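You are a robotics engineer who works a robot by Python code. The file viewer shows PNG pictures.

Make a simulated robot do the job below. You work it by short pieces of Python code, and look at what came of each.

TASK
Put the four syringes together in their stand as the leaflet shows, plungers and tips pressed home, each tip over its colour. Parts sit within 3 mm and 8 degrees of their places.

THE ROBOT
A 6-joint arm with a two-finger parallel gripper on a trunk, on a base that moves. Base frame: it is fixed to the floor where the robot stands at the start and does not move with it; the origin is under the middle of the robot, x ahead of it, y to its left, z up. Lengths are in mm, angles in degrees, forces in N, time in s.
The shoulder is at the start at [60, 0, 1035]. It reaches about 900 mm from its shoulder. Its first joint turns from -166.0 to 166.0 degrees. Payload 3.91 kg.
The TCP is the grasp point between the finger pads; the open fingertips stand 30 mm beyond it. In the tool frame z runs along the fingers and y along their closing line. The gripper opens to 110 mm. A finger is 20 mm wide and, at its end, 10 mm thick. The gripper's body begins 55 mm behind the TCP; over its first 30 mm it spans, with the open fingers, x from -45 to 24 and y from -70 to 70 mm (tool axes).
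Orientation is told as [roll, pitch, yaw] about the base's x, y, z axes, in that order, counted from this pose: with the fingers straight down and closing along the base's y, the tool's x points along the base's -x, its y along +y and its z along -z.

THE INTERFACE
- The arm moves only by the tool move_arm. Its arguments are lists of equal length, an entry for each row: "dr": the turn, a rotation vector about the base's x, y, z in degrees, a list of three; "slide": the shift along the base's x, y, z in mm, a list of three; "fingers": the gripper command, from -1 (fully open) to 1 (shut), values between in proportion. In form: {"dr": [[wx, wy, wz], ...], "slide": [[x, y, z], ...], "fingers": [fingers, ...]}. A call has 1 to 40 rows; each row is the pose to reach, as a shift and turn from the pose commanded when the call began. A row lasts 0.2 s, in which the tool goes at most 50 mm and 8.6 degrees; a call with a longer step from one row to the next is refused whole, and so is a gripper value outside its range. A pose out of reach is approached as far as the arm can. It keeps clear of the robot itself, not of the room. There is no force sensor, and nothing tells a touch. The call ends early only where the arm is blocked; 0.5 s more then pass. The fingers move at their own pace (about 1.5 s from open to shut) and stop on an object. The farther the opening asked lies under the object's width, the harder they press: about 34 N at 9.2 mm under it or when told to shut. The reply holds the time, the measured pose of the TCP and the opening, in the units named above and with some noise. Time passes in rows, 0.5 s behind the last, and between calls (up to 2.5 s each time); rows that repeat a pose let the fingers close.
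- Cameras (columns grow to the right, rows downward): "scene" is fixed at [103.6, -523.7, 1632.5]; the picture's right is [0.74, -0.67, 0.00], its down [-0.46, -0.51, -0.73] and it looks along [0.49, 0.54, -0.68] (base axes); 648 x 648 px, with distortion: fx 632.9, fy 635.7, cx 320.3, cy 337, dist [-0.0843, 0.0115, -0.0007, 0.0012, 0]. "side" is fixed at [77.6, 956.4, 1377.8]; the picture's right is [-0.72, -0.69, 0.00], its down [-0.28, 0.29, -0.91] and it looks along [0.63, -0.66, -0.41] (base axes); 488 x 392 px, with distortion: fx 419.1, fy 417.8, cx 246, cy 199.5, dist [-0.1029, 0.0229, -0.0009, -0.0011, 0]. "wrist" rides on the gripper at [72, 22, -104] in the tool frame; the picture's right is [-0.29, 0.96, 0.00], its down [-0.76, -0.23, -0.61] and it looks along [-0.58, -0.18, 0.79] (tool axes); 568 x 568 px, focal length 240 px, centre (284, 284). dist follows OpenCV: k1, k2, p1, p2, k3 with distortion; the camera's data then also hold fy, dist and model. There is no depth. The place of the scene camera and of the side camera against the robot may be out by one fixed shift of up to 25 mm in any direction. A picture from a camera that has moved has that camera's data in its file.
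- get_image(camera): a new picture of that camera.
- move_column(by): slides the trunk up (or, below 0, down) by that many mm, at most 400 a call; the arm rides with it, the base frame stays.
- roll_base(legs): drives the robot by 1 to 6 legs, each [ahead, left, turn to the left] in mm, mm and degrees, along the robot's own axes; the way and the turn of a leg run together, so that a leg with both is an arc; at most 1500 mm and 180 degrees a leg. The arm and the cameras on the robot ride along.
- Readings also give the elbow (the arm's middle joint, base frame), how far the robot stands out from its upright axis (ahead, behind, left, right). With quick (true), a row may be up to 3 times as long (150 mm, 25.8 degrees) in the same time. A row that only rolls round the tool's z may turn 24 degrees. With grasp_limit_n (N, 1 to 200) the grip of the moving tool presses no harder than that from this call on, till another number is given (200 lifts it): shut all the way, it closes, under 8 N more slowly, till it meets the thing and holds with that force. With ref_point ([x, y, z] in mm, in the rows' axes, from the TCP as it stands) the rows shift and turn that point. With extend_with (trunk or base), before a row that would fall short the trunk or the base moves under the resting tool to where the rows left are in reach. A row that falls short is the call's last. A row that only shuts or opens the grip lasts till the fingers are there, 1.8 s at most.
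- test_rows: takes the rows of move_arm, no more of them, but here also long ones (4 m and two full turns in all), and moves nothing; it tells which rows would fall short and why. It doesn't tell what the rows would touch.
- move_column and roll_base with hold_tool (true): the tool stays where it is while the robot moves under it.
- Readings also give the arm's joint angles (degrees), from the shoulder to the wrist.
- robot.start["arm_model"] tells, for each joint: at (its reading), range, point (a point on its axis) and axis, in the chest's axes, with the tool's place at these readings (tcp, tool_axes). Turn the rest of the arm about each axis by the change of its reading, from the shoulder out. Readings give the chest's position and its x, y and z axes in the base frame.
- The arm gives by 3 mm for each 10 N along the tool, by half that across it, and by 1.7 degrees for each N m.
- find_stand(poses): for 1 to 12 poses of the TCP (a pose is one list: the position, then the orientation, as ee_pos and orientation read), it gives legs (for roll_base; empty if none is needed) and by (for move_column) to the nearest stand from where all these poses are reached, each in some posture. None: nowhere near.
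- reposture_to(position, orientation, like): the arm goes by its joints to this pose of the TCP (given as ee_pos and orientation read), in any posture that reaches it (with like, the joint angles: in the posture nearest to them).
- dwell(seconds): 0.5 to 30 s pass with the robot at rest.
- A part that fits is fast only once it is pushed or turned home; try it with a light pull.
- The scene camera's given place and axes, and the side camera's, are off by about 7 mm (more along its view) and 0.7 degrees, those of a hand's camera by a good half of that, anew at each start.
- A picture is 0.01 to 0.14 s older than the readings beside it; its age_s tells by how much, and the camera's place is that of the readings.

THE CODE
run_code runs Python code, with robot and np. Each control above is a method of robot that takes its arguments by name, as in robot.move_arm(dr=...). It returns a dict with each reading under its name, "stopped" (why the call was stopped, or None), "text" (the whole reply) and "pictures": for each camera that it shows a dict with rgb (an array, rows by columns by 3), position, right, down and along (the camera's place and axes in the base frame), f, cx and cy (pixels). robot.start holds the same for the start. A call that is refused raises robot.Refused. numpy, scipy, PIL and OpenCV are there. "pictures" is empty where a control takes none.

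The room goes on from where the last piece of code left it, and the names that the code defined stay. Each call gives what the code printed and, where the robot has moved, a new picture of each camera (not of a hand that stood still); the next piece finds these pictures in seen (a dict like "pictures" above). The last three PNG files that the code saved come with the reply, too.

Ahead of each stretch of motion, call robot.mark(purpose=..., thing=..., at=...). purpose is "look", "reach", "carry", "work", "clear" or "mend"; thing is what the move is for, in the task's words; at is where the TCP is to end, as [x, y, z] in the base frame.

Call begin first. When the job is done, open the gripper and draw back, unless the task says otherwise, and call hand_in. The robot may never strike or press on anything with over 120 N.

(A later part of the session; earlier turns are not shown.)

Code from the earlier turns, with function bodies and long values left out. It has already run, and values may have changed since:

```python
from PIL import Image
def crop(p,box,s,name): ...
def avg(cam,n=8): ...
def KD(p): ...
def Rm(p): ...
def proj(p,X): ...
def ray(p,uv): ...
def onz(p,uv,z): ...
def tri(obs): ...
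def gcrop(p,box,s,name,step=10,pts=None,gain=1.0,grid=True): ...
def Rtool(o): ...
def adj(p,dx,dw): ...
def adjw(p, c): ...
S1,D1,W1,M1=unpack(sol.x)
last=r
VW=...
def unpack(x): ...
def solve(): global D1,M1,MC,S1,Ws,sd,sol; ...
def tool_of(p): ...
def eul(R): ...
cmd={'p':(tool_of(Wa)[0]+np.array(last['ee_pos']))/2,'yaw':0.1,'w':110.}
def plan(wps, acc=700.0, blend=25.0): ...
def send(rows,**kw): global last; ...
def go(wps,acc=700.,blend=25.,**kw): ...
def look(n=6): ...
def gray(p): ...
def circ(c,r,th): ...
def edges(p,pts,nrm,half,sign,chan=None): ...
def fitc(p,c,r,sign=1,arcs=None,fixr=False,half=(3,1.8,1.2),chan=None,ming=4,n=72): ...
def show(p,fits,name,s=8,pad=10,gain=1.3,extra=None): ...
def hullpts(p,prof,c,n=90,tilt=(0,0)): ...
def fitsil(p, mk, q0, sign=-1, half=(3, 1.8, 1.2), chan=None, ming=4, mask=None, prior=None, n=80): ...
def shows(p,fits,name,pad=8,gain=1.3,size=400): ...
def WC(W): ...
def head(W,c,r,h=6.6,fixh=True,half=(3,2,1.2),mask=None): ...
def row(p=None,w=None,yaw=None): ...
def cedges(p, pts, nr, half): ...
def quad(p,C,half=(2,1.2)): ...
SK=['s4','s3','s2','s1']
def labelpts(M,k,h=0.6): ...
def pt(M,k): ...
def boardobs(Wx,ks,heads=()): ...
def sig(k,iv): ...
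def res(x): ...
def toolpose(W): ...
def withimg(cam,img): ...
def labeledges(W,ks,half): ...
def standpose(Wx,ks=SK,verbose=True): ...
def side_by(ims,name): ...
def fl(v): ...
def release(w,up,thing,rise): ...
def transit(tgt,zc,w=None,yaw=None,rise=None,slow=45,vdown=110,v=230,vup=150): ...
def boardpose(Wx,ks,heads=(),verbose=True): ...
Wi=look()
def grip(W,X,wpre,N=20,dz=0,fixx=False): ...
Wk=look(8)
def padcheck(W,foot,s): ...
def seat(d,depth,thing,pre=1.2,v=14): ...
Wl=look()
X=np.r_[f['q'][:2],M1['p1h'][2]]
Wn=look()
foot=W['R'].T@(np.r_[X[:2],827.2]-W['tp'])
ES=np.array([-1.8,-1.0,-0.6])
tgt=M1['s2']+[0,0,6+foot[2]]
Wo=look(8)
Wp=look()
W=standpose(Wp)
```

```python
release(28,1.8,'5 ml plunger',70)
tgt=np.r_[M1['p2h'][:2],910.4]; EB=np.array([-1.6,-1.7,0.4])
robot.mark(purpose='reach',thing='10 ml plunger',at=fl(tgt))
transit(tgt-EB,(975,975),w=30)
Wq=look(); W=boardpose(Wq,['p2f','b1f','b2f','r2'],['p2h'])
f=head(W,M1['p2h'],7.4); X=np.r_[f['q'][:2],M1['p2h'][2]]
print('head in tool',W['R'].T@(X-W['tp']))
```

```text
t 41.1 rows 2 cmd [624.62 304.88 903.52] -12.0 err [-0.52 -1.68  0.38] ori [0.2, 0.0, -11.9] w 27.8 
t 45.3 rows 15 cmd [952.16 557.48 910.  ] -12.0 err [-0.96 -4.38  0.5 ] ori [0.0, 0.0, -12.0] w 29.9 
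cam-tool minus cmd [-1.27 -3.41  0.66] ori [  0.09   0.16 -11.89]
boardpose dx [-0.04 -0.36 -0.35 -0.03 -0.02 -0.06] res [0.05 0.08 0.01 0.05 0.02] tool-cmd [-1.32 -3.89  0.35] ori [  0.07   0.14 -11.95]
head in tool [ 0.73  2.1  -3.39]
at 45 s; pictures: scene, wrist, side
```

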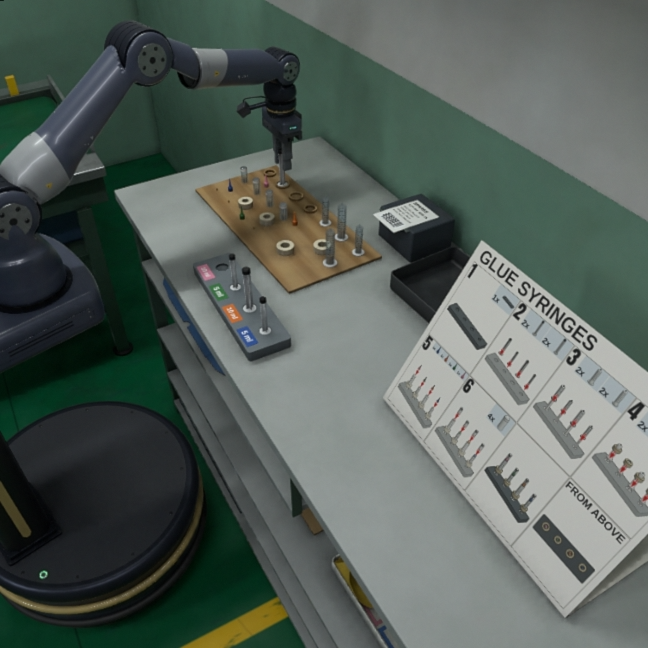

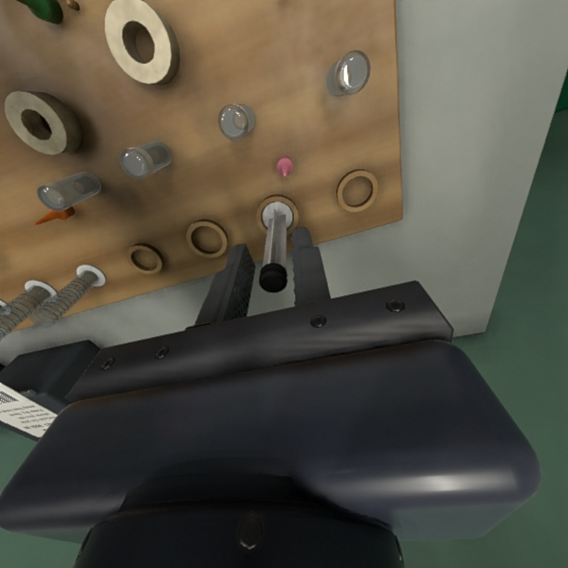

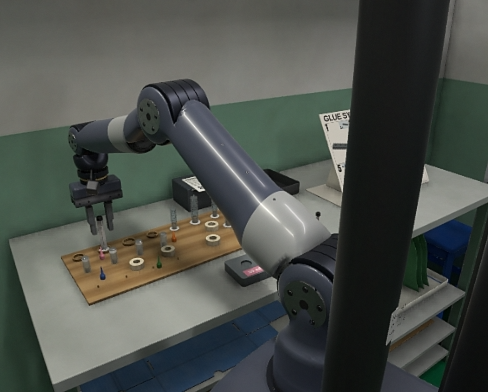

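```python
grip(W,X,24,fixx=True)
Wr=look(); W=boardpose(Wr,['b1f','b2f','r2','r1'])
foot=W['R'].T@(np.r_[X[:2],827.2]-W['tp']); print('foot',foot)
ES=np.array([-1.0,-1.5,-0.3])
assert 13<last['gripper_width']<16
tgt=M1['s1']+[0,0,6+foot[2]]
robot.mark(purpose='carry',thing='10 ml plunger',at=fl(tgt-[0,0,8]))
transit(tgt-ES,(982,965),rise=(12,50),vdown=80)
Ws_=look(8); W=standpose(Ws_); d=padcheck(W,foot,'s1')
```

```text
t 46.8 rows 2 cmd [951.96 560.02 910.  ] -12.0 err [-0.76 -2.02  0.1 ] ori [-0.1, 0.1, -12.0] w 14.5 
cam-tool minus cmd [-1.02 -2.92  1.06] ori [ -0.05   0.36 -11.96]
boardpose dx [ 0.   -0.41 -0.45 -0.01 -0.02 -0.06] res [0.06 0.04 0.12 0.08] tool-cmd [-1.03 -3.42  0.63] ori [ -0.06   0.34 -12.03]
foot [-0.33 -0.79 83.44]
t 49.8 rows 13 cmd [641.92 372.25 928.14] -12.0 err [ 0.08  0.35 -0.24] ori [-0.1, 0.1, -12.0] w 14.5 
cam-tool minus cmd [-2.14 -0.58 -0.97] ori [ -0.1    0.45 -11.94]
standpose dx [ 1.29  0.67  0.46 -0.04 -0.1  -0.02] mad 0.1 288 tool-cmd [-0.67 -0.   -0.37] ori [ -0.12   0.35 -11.95]
pad-socket model [-0.05  0.6   5.94] seen [0.26 0.79 5.94] r 12.63 [274.61 218.37]
at 50 s; pictures: scene, wrist, side, a.png
```

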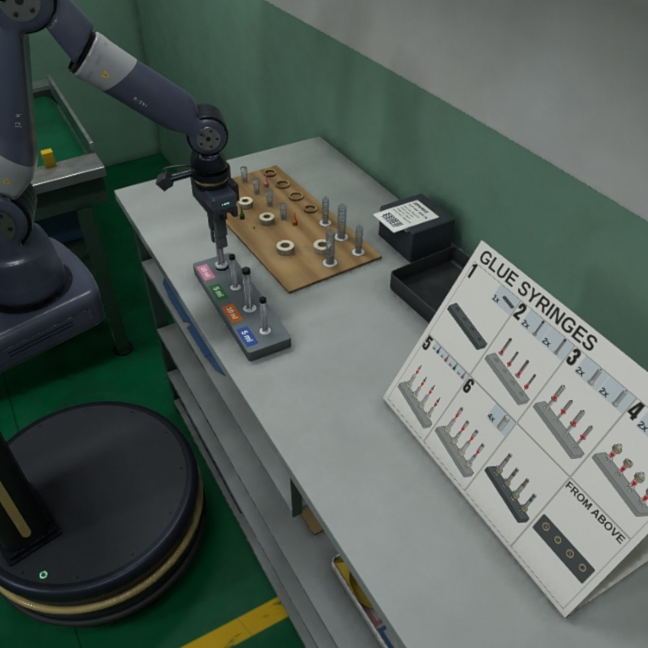

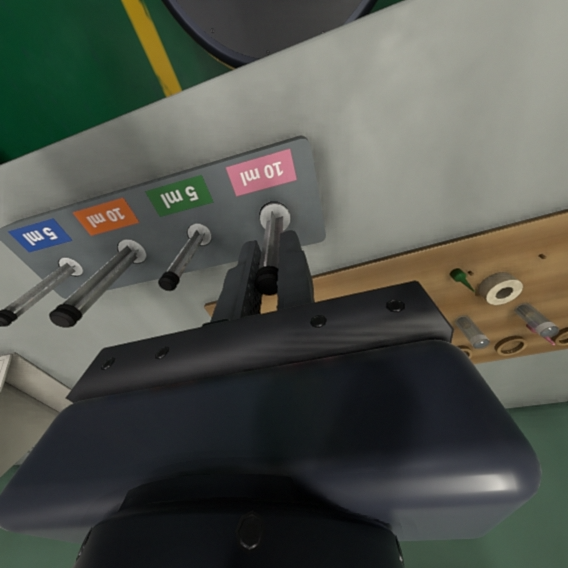

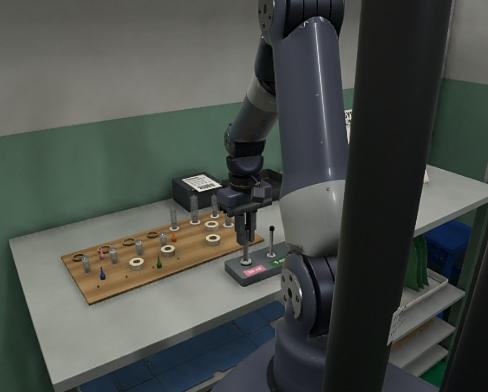

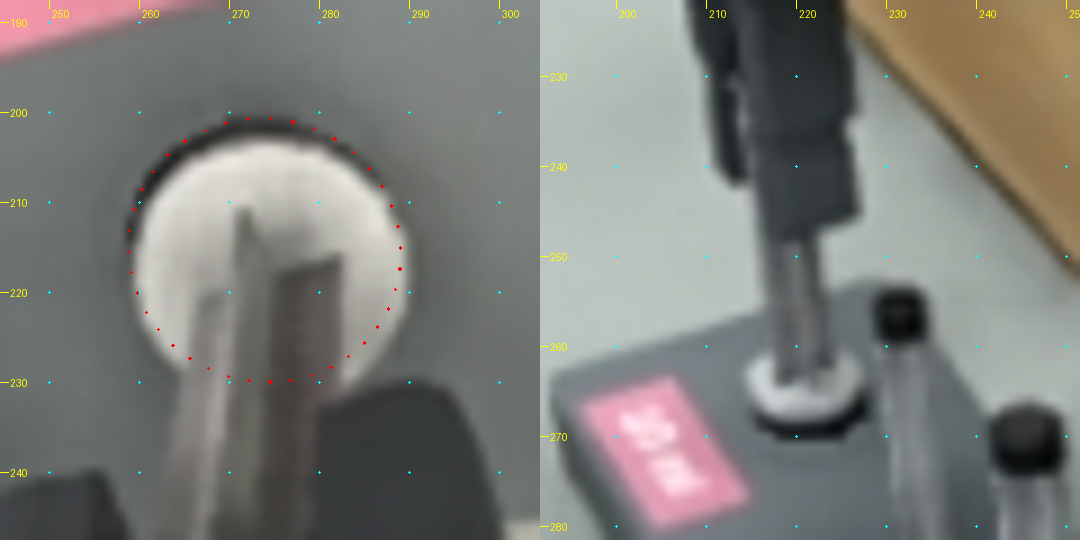

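```python
send([row(cmd['p']+[-0.25,-0.85,-2.0])])
Wt=look(8); W=standpose(Wt); d=padcheck(W,foot,'s1')
if np.hypot(d[0],d[1])<0.7:
    seat(d,d[2]+4.0,'10 ml plunger')
    Wu=look(); W=standpose(Wu); d=padcheck(W,foot,'s1')
```

```text
t 51.0 rows 1 cmd [641.67 371.4  926.14] -12.0 err [-0.57 -0.7  -0.24] ori [-0.1, 0.1, -12.0] w 14.5 
cam-tool minus cmd [-1.42 -0.89  0.65] ori [  0.01   0.32 -11.95]
standpose dx [ 0.47  0.79 -1.   -0.01  0.01  0.  ] mad 0.1 288 tool-cmd [-0.97 -0.11 -0.35] ori [  0.     0.33 -11.94]
pad-socket model [-0.53 -0.2   3.95] seen [-0.18 -0.03  3.95] r 12.6 [274.58 218.41]
t 52.4 rows 5 cmd [641.85 371.43 918.19] -12.0 err [-1.65  0.37  1.31] ori [0.0, 0.0, -12.0] w 14.5 
cam-tool minus cmd [-0.55 -0.41  1.37] ori [  0.08   0.25 -11.93]
standpose dx [ 0.02 -0.06 -0.42 -0.03  0.02 -0.03] mad 0.1 285 tool-cmd [-0.59 -0.57  0.96] ori [  0.04   0.27 -11.96]
pad-socket model [ 0.13 -0.59 -2.69] seen [ 0.69 -0.57 -2.69] r 12.5 [274.55 218.72]
at 52 s; pictures: scene, wrist, side, a.png
```

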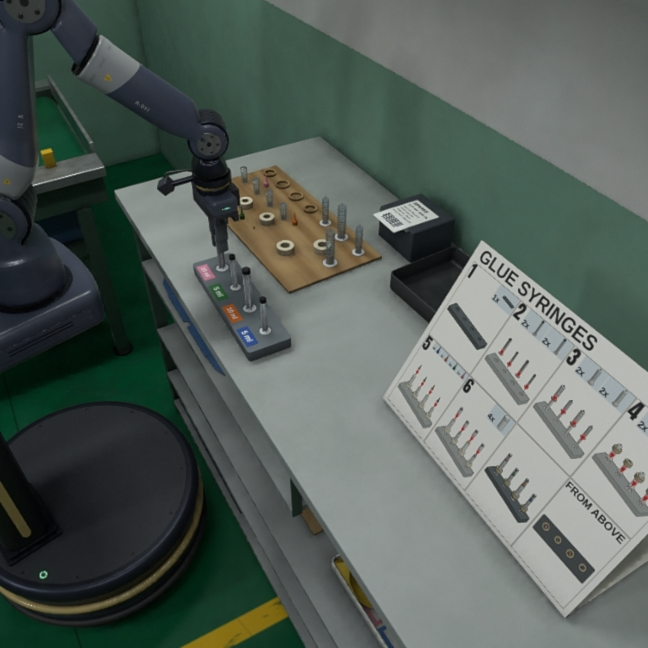

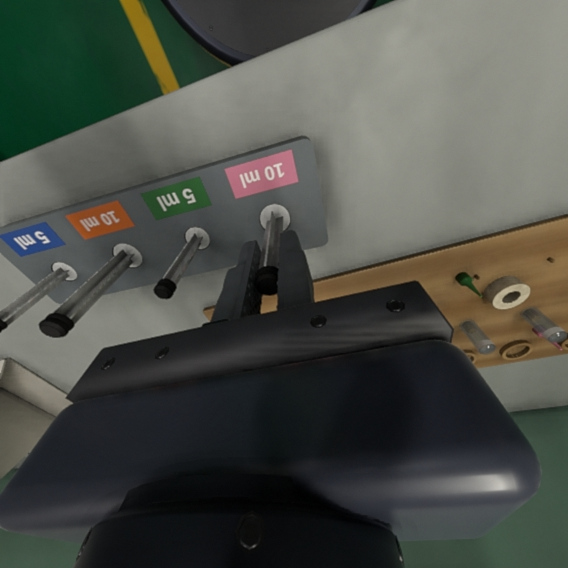

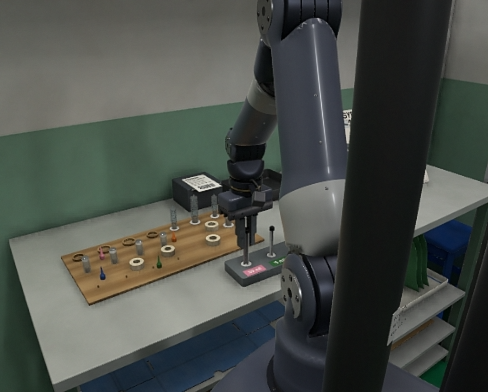

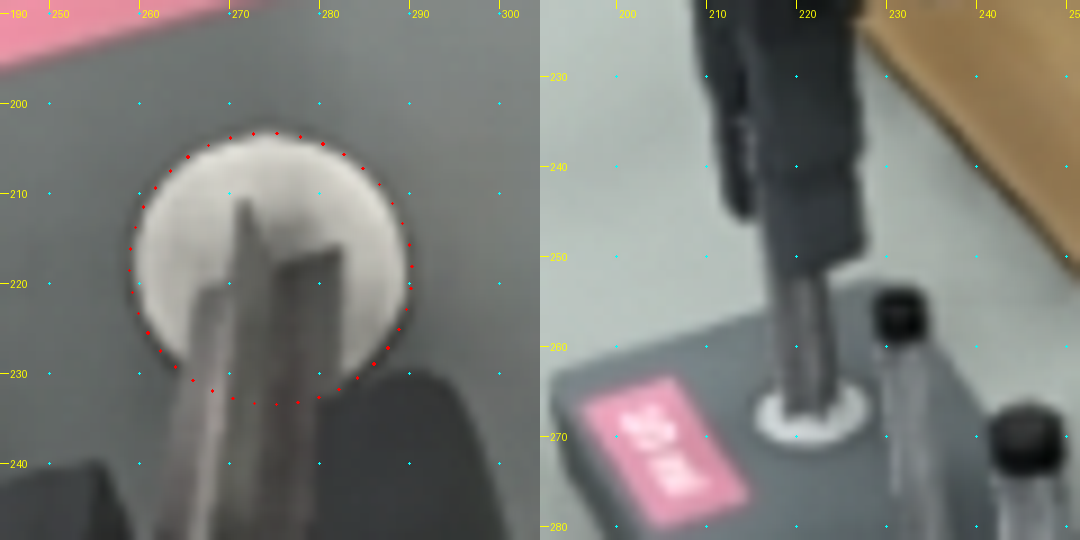

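```python
PH={'s1':(7.4,913.74+9.0),'s2':(5.6,898.7+9.0),'s3':(7.4,913.74+9.0),'s4':(5.6,898.7+9.0)}
SP={}
for nm,Wx in [('k',Wk),('l',Wl),('o',Wo),('p',Wp),('s',Ws_),('t',Wt),('u',Wu)]: SP[nm]=standpose(Wx,verbose=False)
HD={}
for s,views in [('s3','klopstu'),('s4','op'),('s2','stu')]:
    obs=[]
    for nm in views:
        W=SP[nm]; c=np.r_[M1[s][:2],PH[s][1]]; f=head(W,c,PH[s][0],half=(4,2.5,1.2)); obs.append((W,proj(W,[f['q'][0],f['q'][1],c[2]])[0])); print(s,nm,f['q'][:2]-c[:2],round(f['q'][2],2),round(f['mad'],2))
    Sx=withimg(S1,avg('scene',6)); f=head(Sx,c,PH[s][0],half=(2,1.5,1)); obs.append((Sx,proj(Sx,[f['q'][0],f['q'][1],c[2]])[0]))
    X,e=tri(obs); HD[s]=X; print(s,'head',X,X[:2]-M1[s][:2],np.round(e,2))
Wi1=boardpose(Wi,['p4f','b1f','b2f','b3f','r4','r2'],['p4h'])
th=np.linspace(0,6.283,30)
pts=np.concatenate([proj(Wi1,circ([*M1[k][:2],z],r,th)) for k,r,zs in [('b1f',7,(826,888)),('b2f',8.8,(826,903)),('b3f',7,(826,888))] for z in zs]+[proj(Wi1,[M1['b2t'],M1['b3t']])])
gcrop(Wi,(0,225,225,355),6.5,'a.png',gain=1.6,pts=pts)
gcrop(Wi,(0,225,225,355),6.5,'b.png',gain=1.6,grid=False)
```

```text
s3 k [0.73 0.31] 7.57 0.13
s3 l [0.94 0.16] 7.63 0.11
s3 o [ 0.26 -1.04] 7.5 0.16
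s3 p [ 0.35 -0.76] 7.48 0.1
s3 s [ 0.17 -0.96] 7.44 0.15
s3 t [ 0.16 -1.33] 7.44 0.17
s3 u [ 0.29 -1.04] 7.45 0.15
s3 head [606.68 235.1  923.54] [-0.01  0.09] [0.07 0.24 0.19 0.09 0.11 0.09 0.17 0.15]
s4 o [ 0.02 -1.23] 5.63 0.1
s4 p [ 0.19 -1.22] 5.66 0.13
s4 head [589.5  167.19 908.46] [-0.09  0.04] [0.1  0.08 0.02]
s2 s [ 0.24 -0.63] 5.63 0.09
s2 t [ 0.32 -0.99] 5.66 0.1
s2 u [ 0.39 -0.78] 5.66 0.1
s2 head [623.73 302.96 908.65] [-0.09  0.08] [0.09 0.17 0.12 0.18]
boardpose dx [-0.04  0.4  -0.74  0.03 -0.05 -0.02] res [0.15 0.04 0.04 0.09 0.04 0.17 0.07] tool-cmd [-1.14 -1.04  0.5 ] ori [ -0.07   0.23 -11.98]
at 52 s; pictures: a.png, b.png
```

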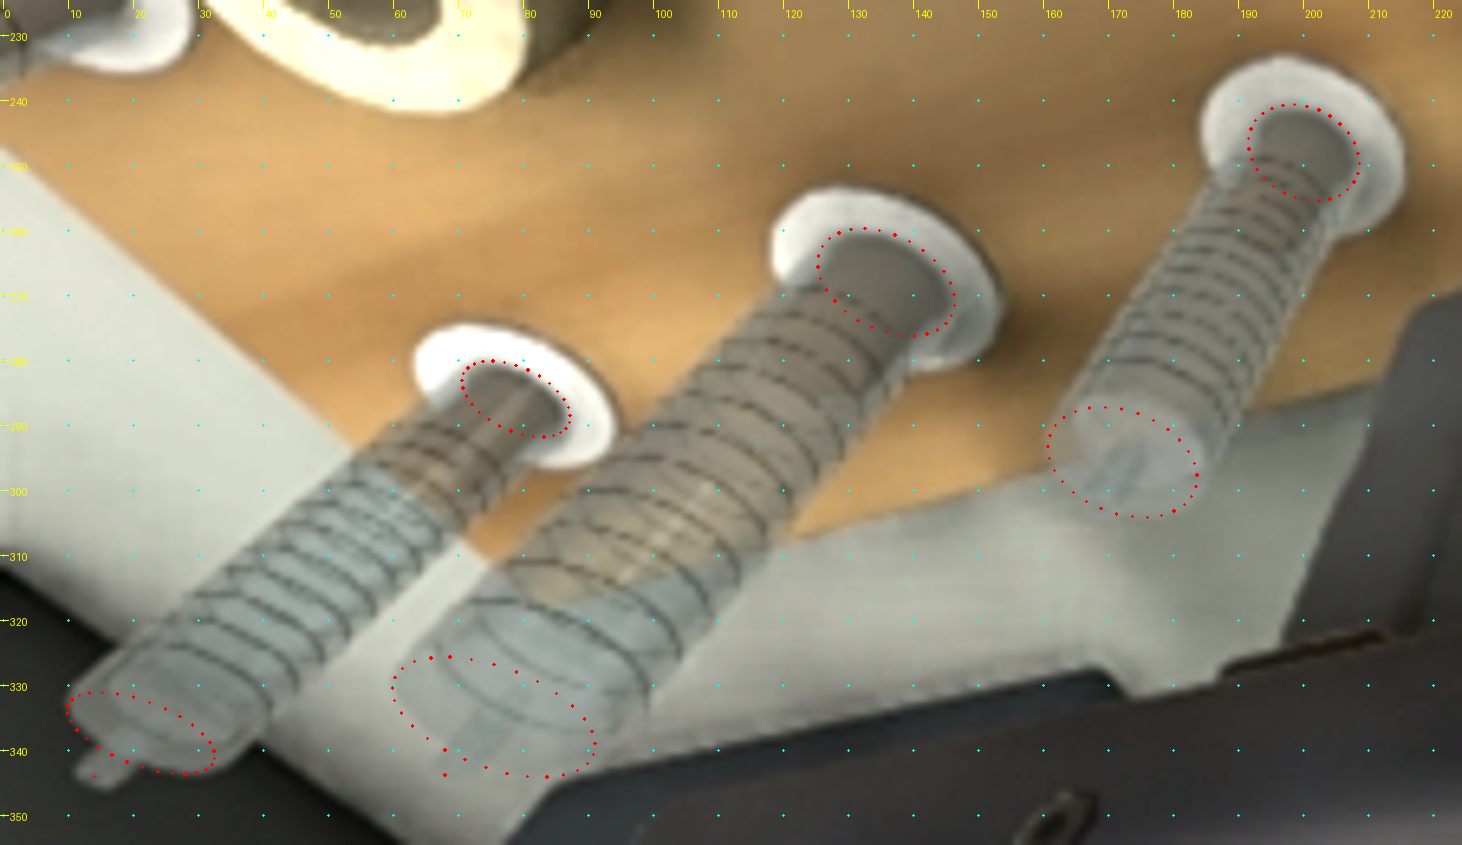

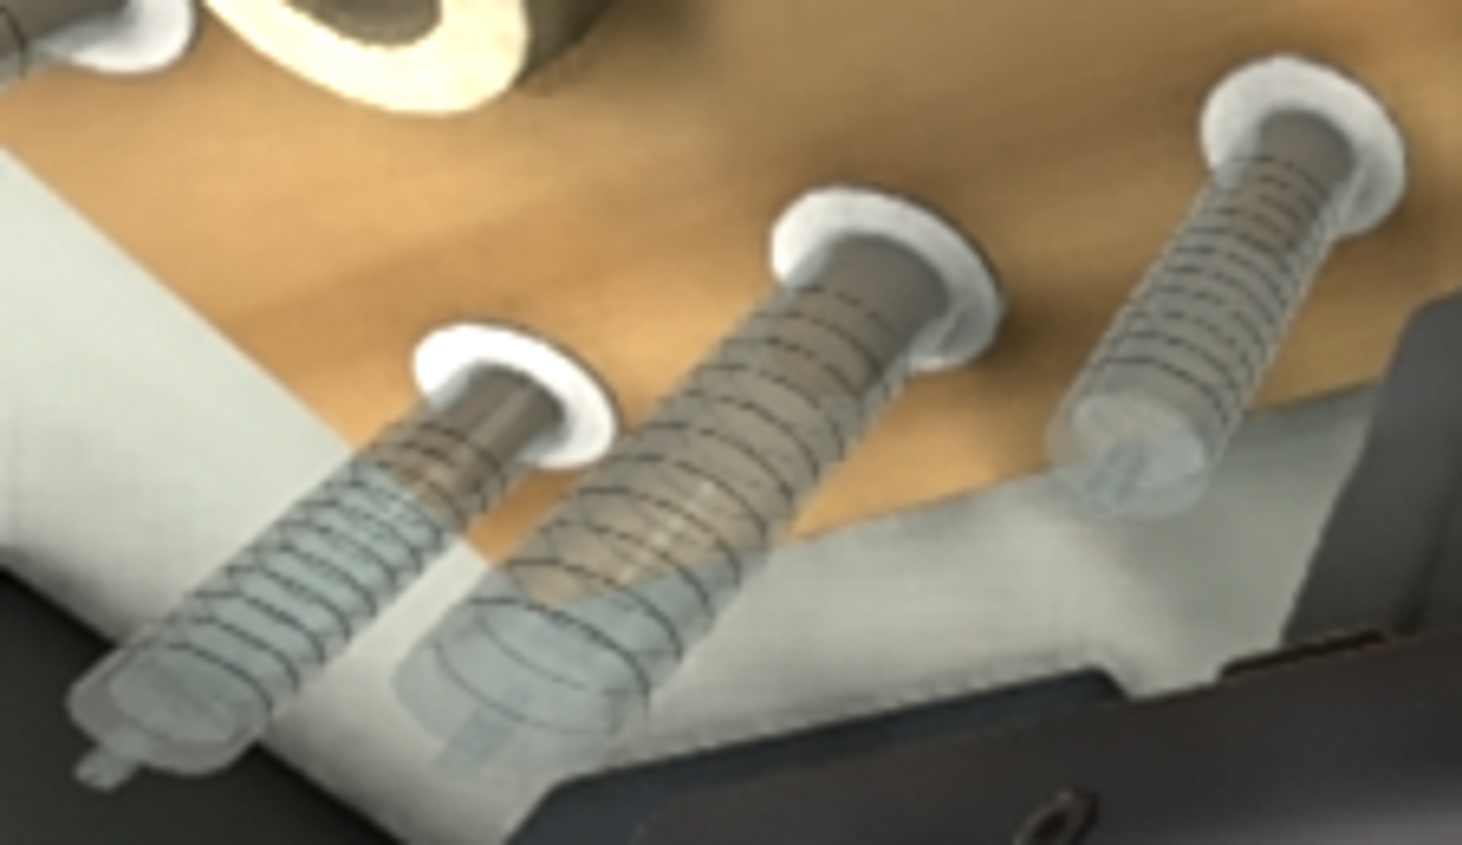

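```python
release(32,1.2,'10 ml plunger',65)
tgt=np.r_[M1['b4f'][:2],899]; EB=np.array([-1.3,-1.2,0.3])
robot.mark(purpose='reach',thing='10 ml barrel',at=fl(tgt))
transit(tgt-EB,(985,972),w=34)
Wv=look(); W=boardpose(Wv,['b1f','b2f','b3f','b4f','r4','r3'])
print('flange in tool',W['R'].T@(M1['b4f']-W['tp']))
Sx=withimg(S1,avg('scene',6))
for s in SK:
    c=np.r_[M1[s][:2],PH[s][1]+.8]; f=head(Sx,c,PH[s][0],half=(2,1.5,1)); print(s,f['q'][:2]-c[:2])
gcrop(Wv,(200,170,360,330),7,'a.png',gain=1.8)
```

```text
t 53.3 rows 2 cmd [641.85 371.43 919.39] -12.0 err [-0.85 -2.43 -0.99] ori [0.0, 0.1, -12.0] w 32.3 
t 56.1 rows 11 cmd [824.1  250.19 898.7 ] -12.0 err [-1.1  -0.99 -0.9 ] ori [-0.3, 0.0, -12.1] w 33.8 
cam-tool minus cmd [-0.14 -1.79  0.37] ori [ -0.22   0.17 -11.89]
boardpose dx [-1.16  0.49 -0.84 -0.04  0.24 -0.25] res [0.2  0.07 0.3  0.03 0.59 0.12] tool-cmd [-1.93 -1.65 -0.7 ] ori [ -0.32   0.39 -12.13]
flange in tool [-1.01  0.97 72.07]
s4 [-0.15  0.07]
s3 [-0.22  0.07]
s2 [-0.14  0.36]
s1 [ 0.18 -0.13]
at 56 s; pictures: scene, wrist, side, a.png
```

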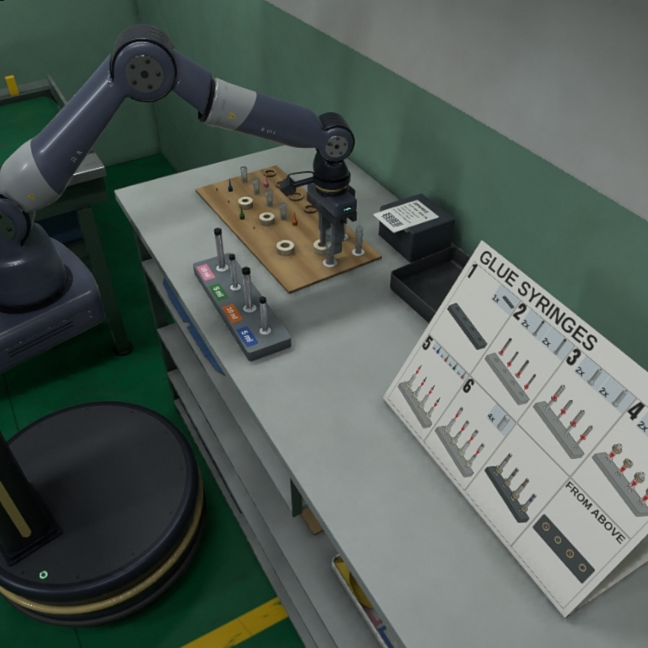

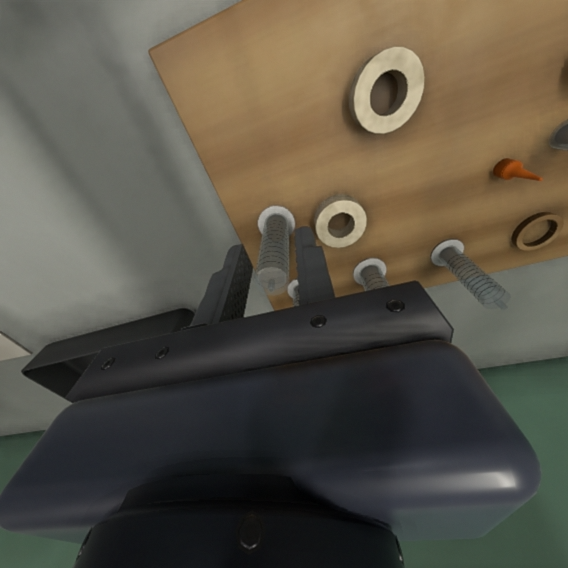

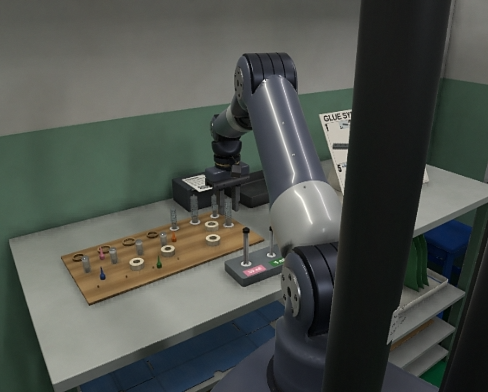

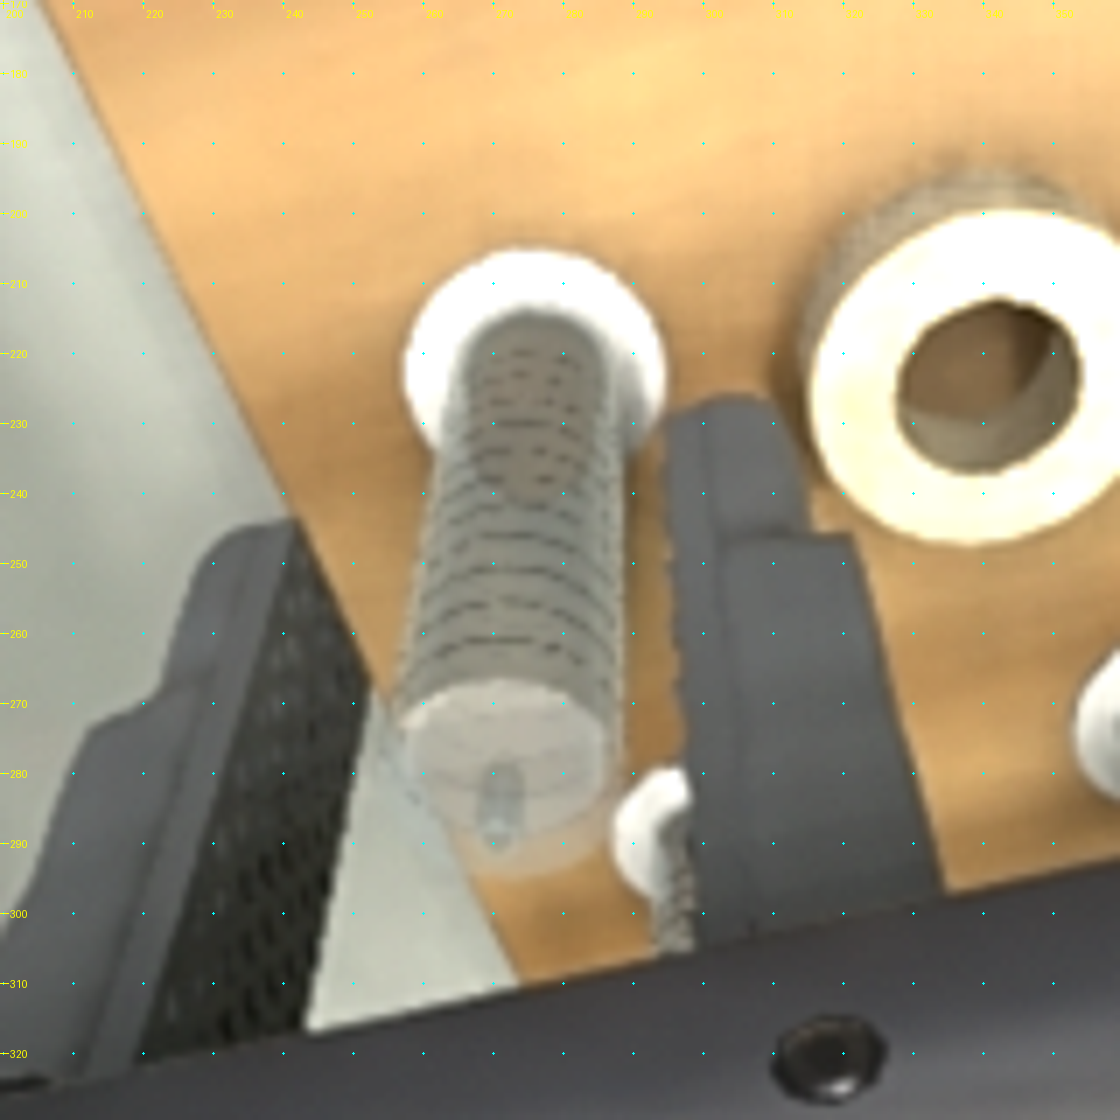

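```python
VW.append((Wv,{k:v for k,v in W['ob'].items() if k!='b3f'}|{'k2':(149.0,50.3)}))
VW[-1][1].pop('k2')
VW.append((Wq,boardobs(Wq,['b1f','b2f','r2','r1'],['p2h'])))
solve(); W=boardpose(Wv,['b1f','b2f','b4f','r4','r3'])
print({k:M1[k] for k in ['b1f','b2f','b3f','b4f','r1','r2','r3','r4','s1','s4']})
f=fitc(W,M1['b4f'],14.6,1,chan=[0,0,1]); X=f['c']; print('flange in tool',W['R'].T@(X-W['tp']),f['r'])
```

```text
cost 85.13284675556149 511 [  3.88   5.91 -20.05  -2.99   1.44  -4.31  -0.35   0.19  -0.07   3.56  -0.56   1.35  -0.02   0.05  -0.55   8.08   1.22  -5.57   0.12  -0.09  -0.3 ]
mount [ 8.08  1.22 -5.57  0.12 -0.09 -0.3 ] [0.32 0.35 0.82 0.06 0.05 0.06]
boardpose dx [-1.01  0.07 -0.67 -0.01  0.12 -0.08] res [0.07 0.03 0.04 0.07 0.02] tool-cmd [-1.42 -1.83 -0.42] ori [ -0.26   0.28 -11.97]
{'b1f': array([915.34, 364.11, 826.58]), 'b2f': array([903.61, 300.3 , 826.57]), 'b3f': array([892.  , 236.45, 826.56]), 'b4f': array([823.27, 248.92, 826.57]), 'r1': array([827.69, 540.89, 839.47]), 'r2': array([822.45, 455.25, 839.49]), 'r3': array([782.6 , 343.14, 839.47]), 'r4': array([842.12, 293.6 , 839.45]), 's1': array([641.08, 370.6 , 838.59]), 's4': array([589.83, 166.97, 838.6 ])}
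flange in tool [-0.85  0.99 71.71] 14.686658086198378
at 56 s; pictures: none, as the robot has not moved
```

```python
ZB=823.8; ZTOP={'s1':928.7,'s3':928.7,'s2':913.7,'s4':913.7}
grip(W,X,27,N=32,fixx=True)
Ww=look(); W=boardpose(Ww,['b1f','b2f','r4','r3'])
f=fitc(W,X,14.6,1,chan=[0,0,1]); foot=W['R'].T@(f['c']-W['tp']); print('foot',foot,f['c']-X,f['uv'])
assert 16.5<last['gripper_width']<20
ES=np.array([-1.2,-1.2,-0.3])
tgt=np.r_[M1['s3'][:2],ZTOP['s3']+4+2.8+foot[2]]
robot.mark(purpose='carry',thing='10 ml barrel',at=fl(tgt))
transit(tgt-ES,(1015,1035),rise=(10,60),vdown=80)
Wx=look(8); W=standpose(Wx)
def barcheck(W,foot,s,r):
    c=W['tp']+W['R']@foot; f=fitc(W,c,r,1,chan=[0,0,1]); print('flange-axis model',c-M1[s],'seen',f['c']-M1[s],'r',round(f['r'],2),f['uv'])
    u,v=np.round(f['uv']).astype(int)
    a=gcrop(W,(u-45,v-50,u+45,v+80),6,None,step=10,gain=1.4,pts=proj(W,circ([*M1[s][:2],ZTOP[s]-3],PH[s][0],np.linspace(0,6.28,30))))
    u,v=np.round(proj(S1,M1[s])[0]).astype(int); b=gcrop(avg('scene',6),(u-35,v-85,u+25,v+12),8,None,gain=1.4); side_by([a,b],'a.png')
    return f['c']-M1[s]
d=barcheck(W,foot,'s3',14.6)
```

```text
t 56.8 rows 2 cmd [825.21 251.32 898.69] -12.0 err [-1.51 -1.72 -0.39] ori [-0.3, 0.0, -12.1] w 18.4 
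cam-tool minus cmd [-2.53 -2.6   0.3 ] ori [ -0.26   0.25 -11.93]
boardpose dx [ 0.81  0.81 -0.34  0.02  0.   -0.06] res [0.11 0.03 0.13 0.03] tool-cmd [-1.78 -1.82 -0.06] ori [ -0.24   0.26 -11.99]
foot [-0.29 -0.25 72.07] [-0.02  0.07  0.  ] [274.33 223.52]
t 59.5 rows 11 cmd [ 608.11  236.05 1007.87] -12.0 err [-1.71 -2.25  1.13] ori [0.0, 0.0, -11.9] w 18.5 
cam-tool minus cmd [-2.79 -1.77  1.29] ori [ -0.     0.35 -11.88]
standpose dx [ 0.93  0.06 -0.27  0.02 -0.13 -0.05] mad 0.1 288 tool-cmd [-1.65 -1.72  1.13] ori [  0.05   0.24 -11.93]
flange-axis model [-0.5  -0.71 98.33] seen [-0.66 -0.61 98.33] r 14.58 [274.34 223.3 ]
at 59 s; pictures: scene, wrist, side, a.png
```

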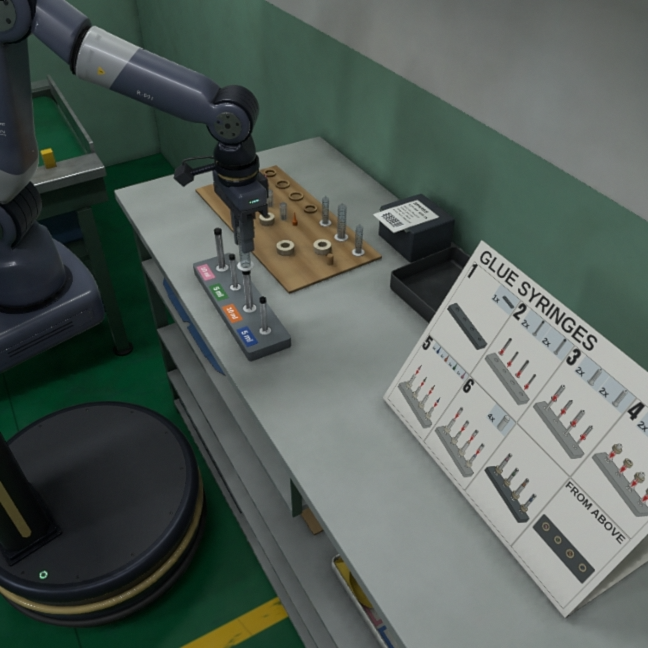

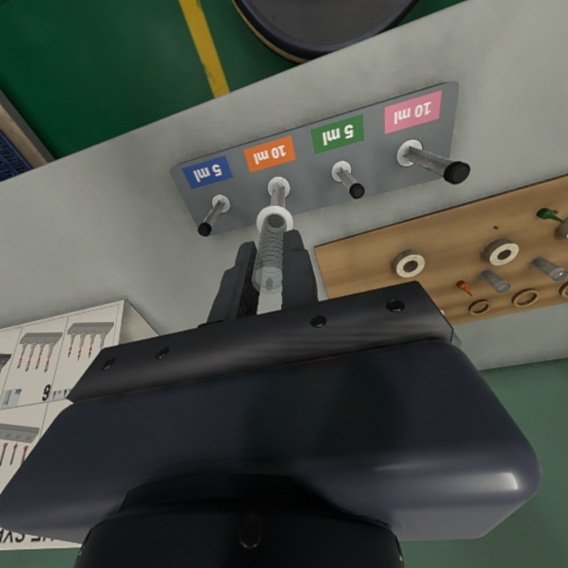

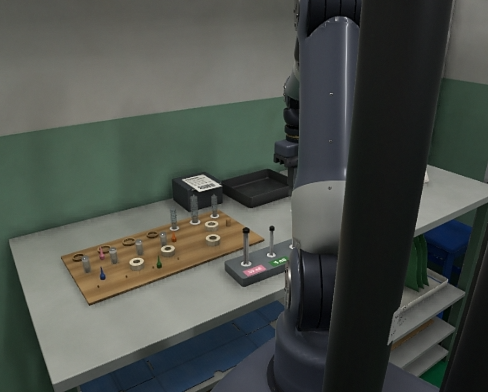

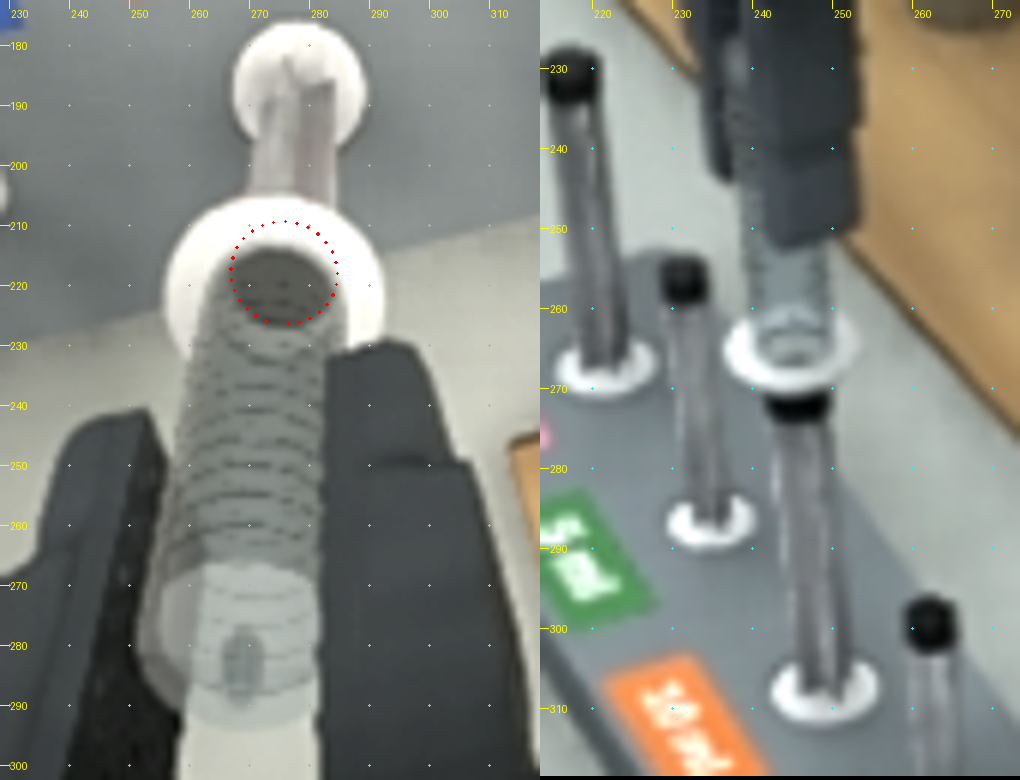

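```python
seat([d[0],d[1]],20,'10 ml barrel',pre=3,v=20)
Wy=look(8); W=standpose(Wy); d=barcheck(W,foot,'s3',14.6)
```

```text
t 61.4 rows 7 cmd [608.77 236.66 987.87] -12.0 err [-1.37 -1.66  0.33] ori [0.0, 0.0, -12.0] w 18.5 
cam-tool minus cmd [-2.05 -2.19 -0.31] ori [ -0.05   0.29 -11.88]
standpose dx [ 0.62  0.54  0.06  0.08 -0.08 -0.06] mad 0.1 288 tool-cmd [-1.32 -1.57 -0.23] ori [  0.04   0.23 -11.94]
flange-axis model [ 0.51  0.05 76.97] seen [ 0.31  0.13 76.97] r 14.62 [274.3  223.29]
at 61 s; pictures: scene, wrist, side, a.png
```

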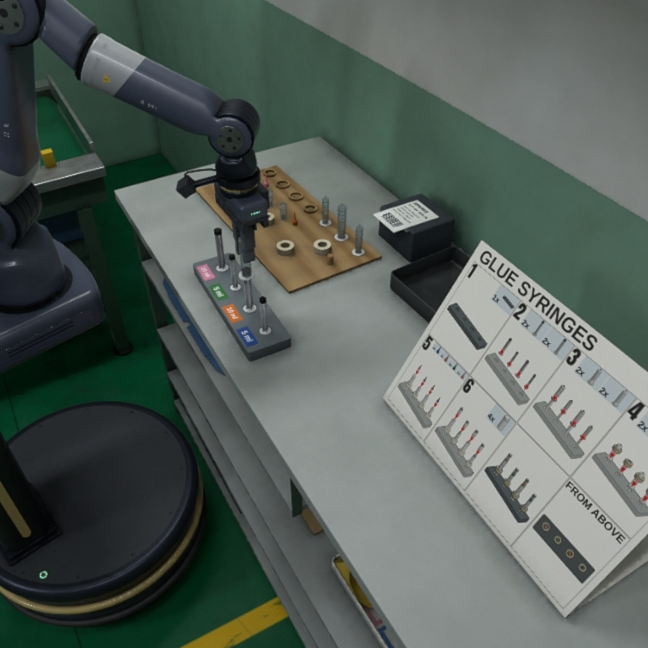

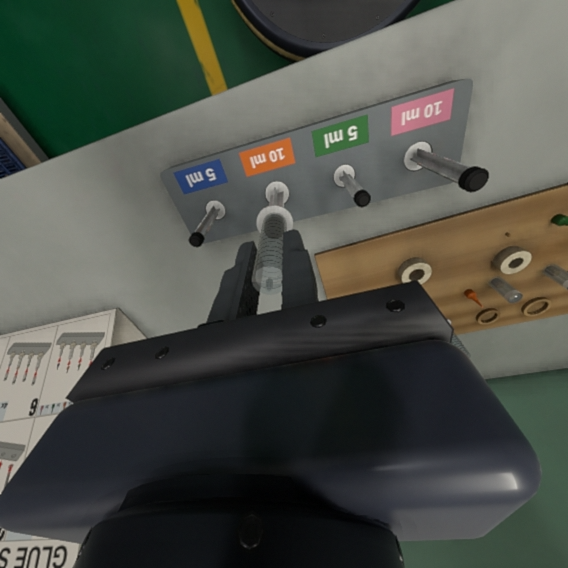

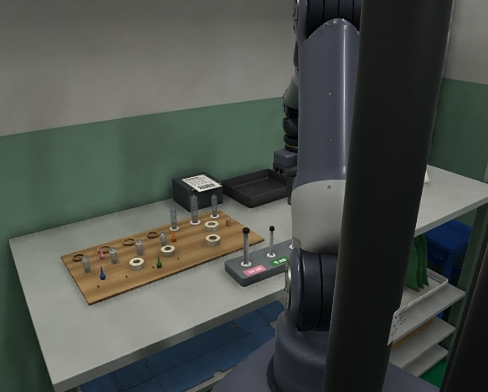

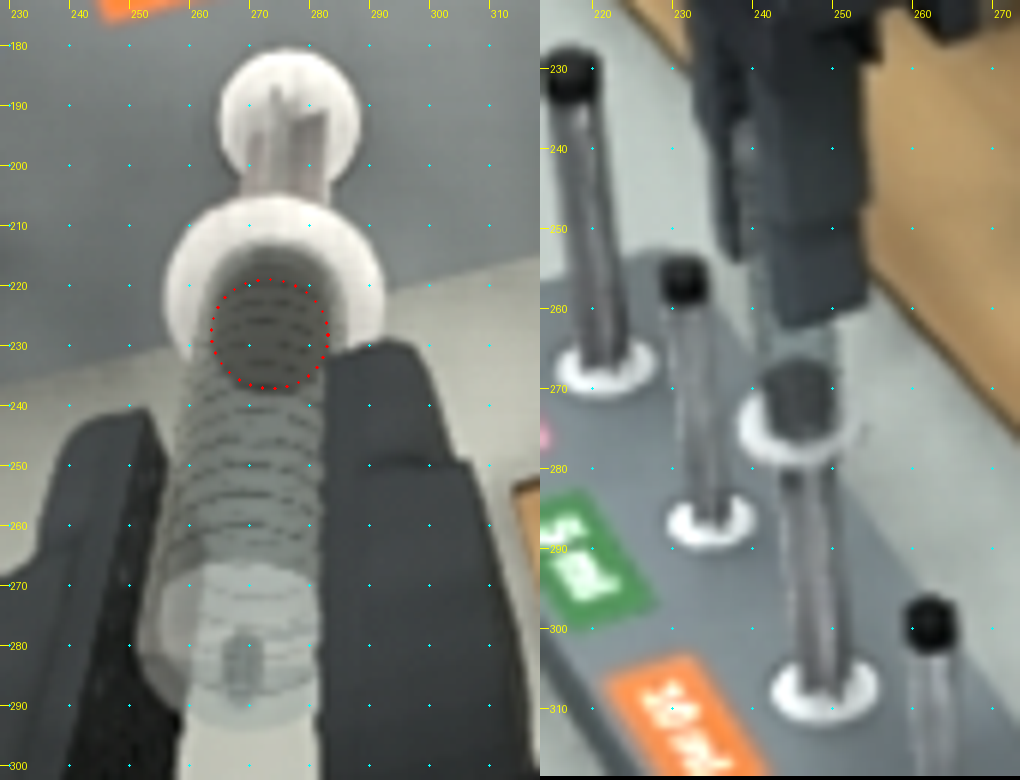

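```python
p=cmd['p']+[-0.3,-0.1,0]
robot.mark(purpose='work',thing='10 ml barrel',at=fl(p-[0,0,59]))
go([(p-[0,0,50],None,None,60),(p-[0,0,62],None,None,18)],blend=4)
Wz=look(8); W=standpose(Wz); d=barcheck(W,foot,'s3',14.6)
```

```text
t 63.1 rows 8 cmd [608.47 236.56 925.87] -12.0 err [-0.27 -1.36  2.53] ori [-0.1, 0.0, -12.0] w 18.5 
cam-tool minus cmd [-1.75 -1.78  0.65] ori [  0.04   0.37 -11.86]
standpose dx [ 0.65  0.16  1.23  0.01 -0.08 -0.07] mad 0.1 288 tool-cmd [-1.   -1.69  1.96] ori [  0.06   0.3  -11.93]
flange-axis model [ 0.44 -0.13 17.15] seen [ 0.62 -0.23 17.15] r 14.63 [274.32 223.77]
at 63 s; pictures: scene, wrist, side, a.png
```

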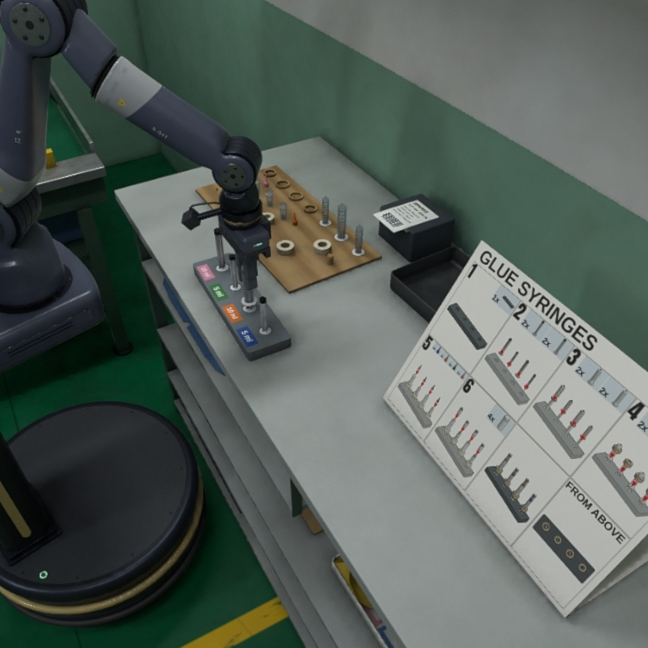

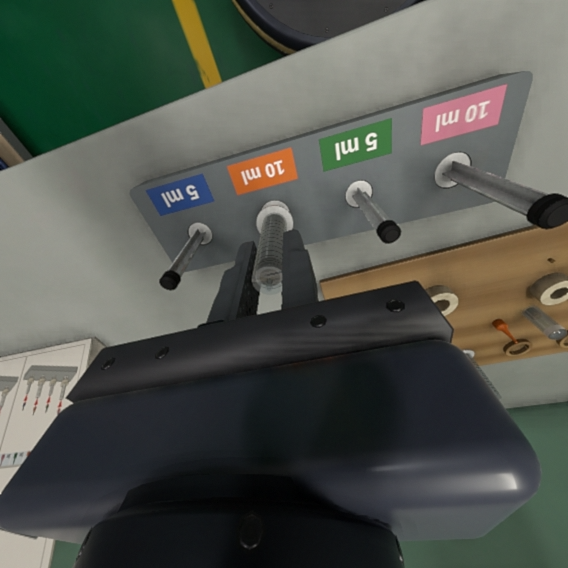

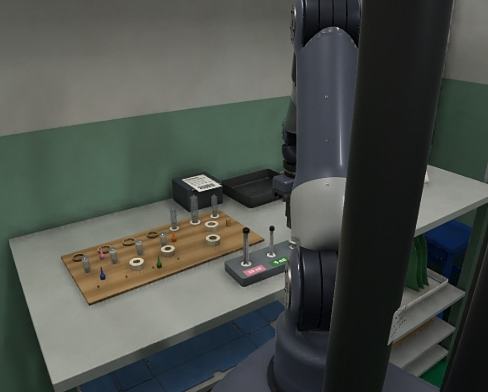

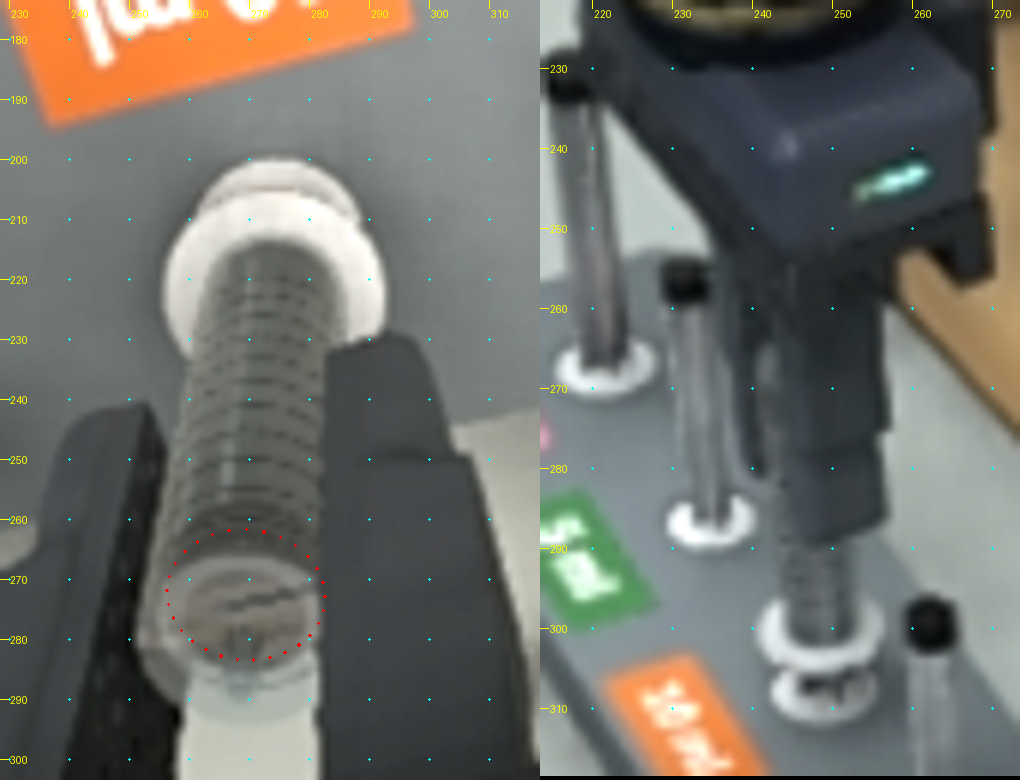

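```python
go([(cmd['p']-[0,0,3.5],None,None,12)])
Wz=look(6); W=standpose(Wz); d=barcheck(W,foot,'s3',14.6); ia=Image.open('a.png').copy(); ia.save('b.png')
go([(cmd['p']+[0,0,5.5+2.5],None,None,20)])
Wz2=look(6); W=standpose(Wz2); d=barcheck(W,foot,'s3',14.6)
```

```text
t 63.7 rows 2 cmd [608.47 236.56 922.37] -12.0 err [-0.27 -1.56  5.93] ori [0.0, 0.0, -11.9] w 18.5 
cam-tool minus cmd [-1.79 -1.99  4.06] ori [  0.08   0.35 -11.84]
standpose dx [ 0.7   0.38  1.23 -0.04 -0.07 -0.07] mad 0.1 288 tool-cmd [-1.03 -1.76  5.39] ori [  0.06   0.28 -11.91]
flange-axis model [ 0.43 -0.21 17.09] seen [ 0.62 -0.34 17.09] r 14.63 [274.3  223.78]
t 64.6 rows 3 cmd [608.47 236.56 930.37] -12.0 err [-0.37 -2.46  2.13] ori [0.0, 0.0, -11.9] w 18.5 
cam-tool minus cmd [-1.14 -1.99 -1.67] ori [  0.14   0.36 -11.93]
standpose dx [ 0.1   0.15  1.53 -0.01 -0.03  0.  ] mad 0.1 288 tool-cmd [-0.98 -1.85 -0.09] ori [  0.14   0.33 -11.93]
flange-axis model [ 0.44 -0.18 19.62] seen [ 0.56 -0.3  19.62] r 14.64 [274.28 223.72]
at 65 s; pictures: scene, wrist, side, b.png, a.png
```

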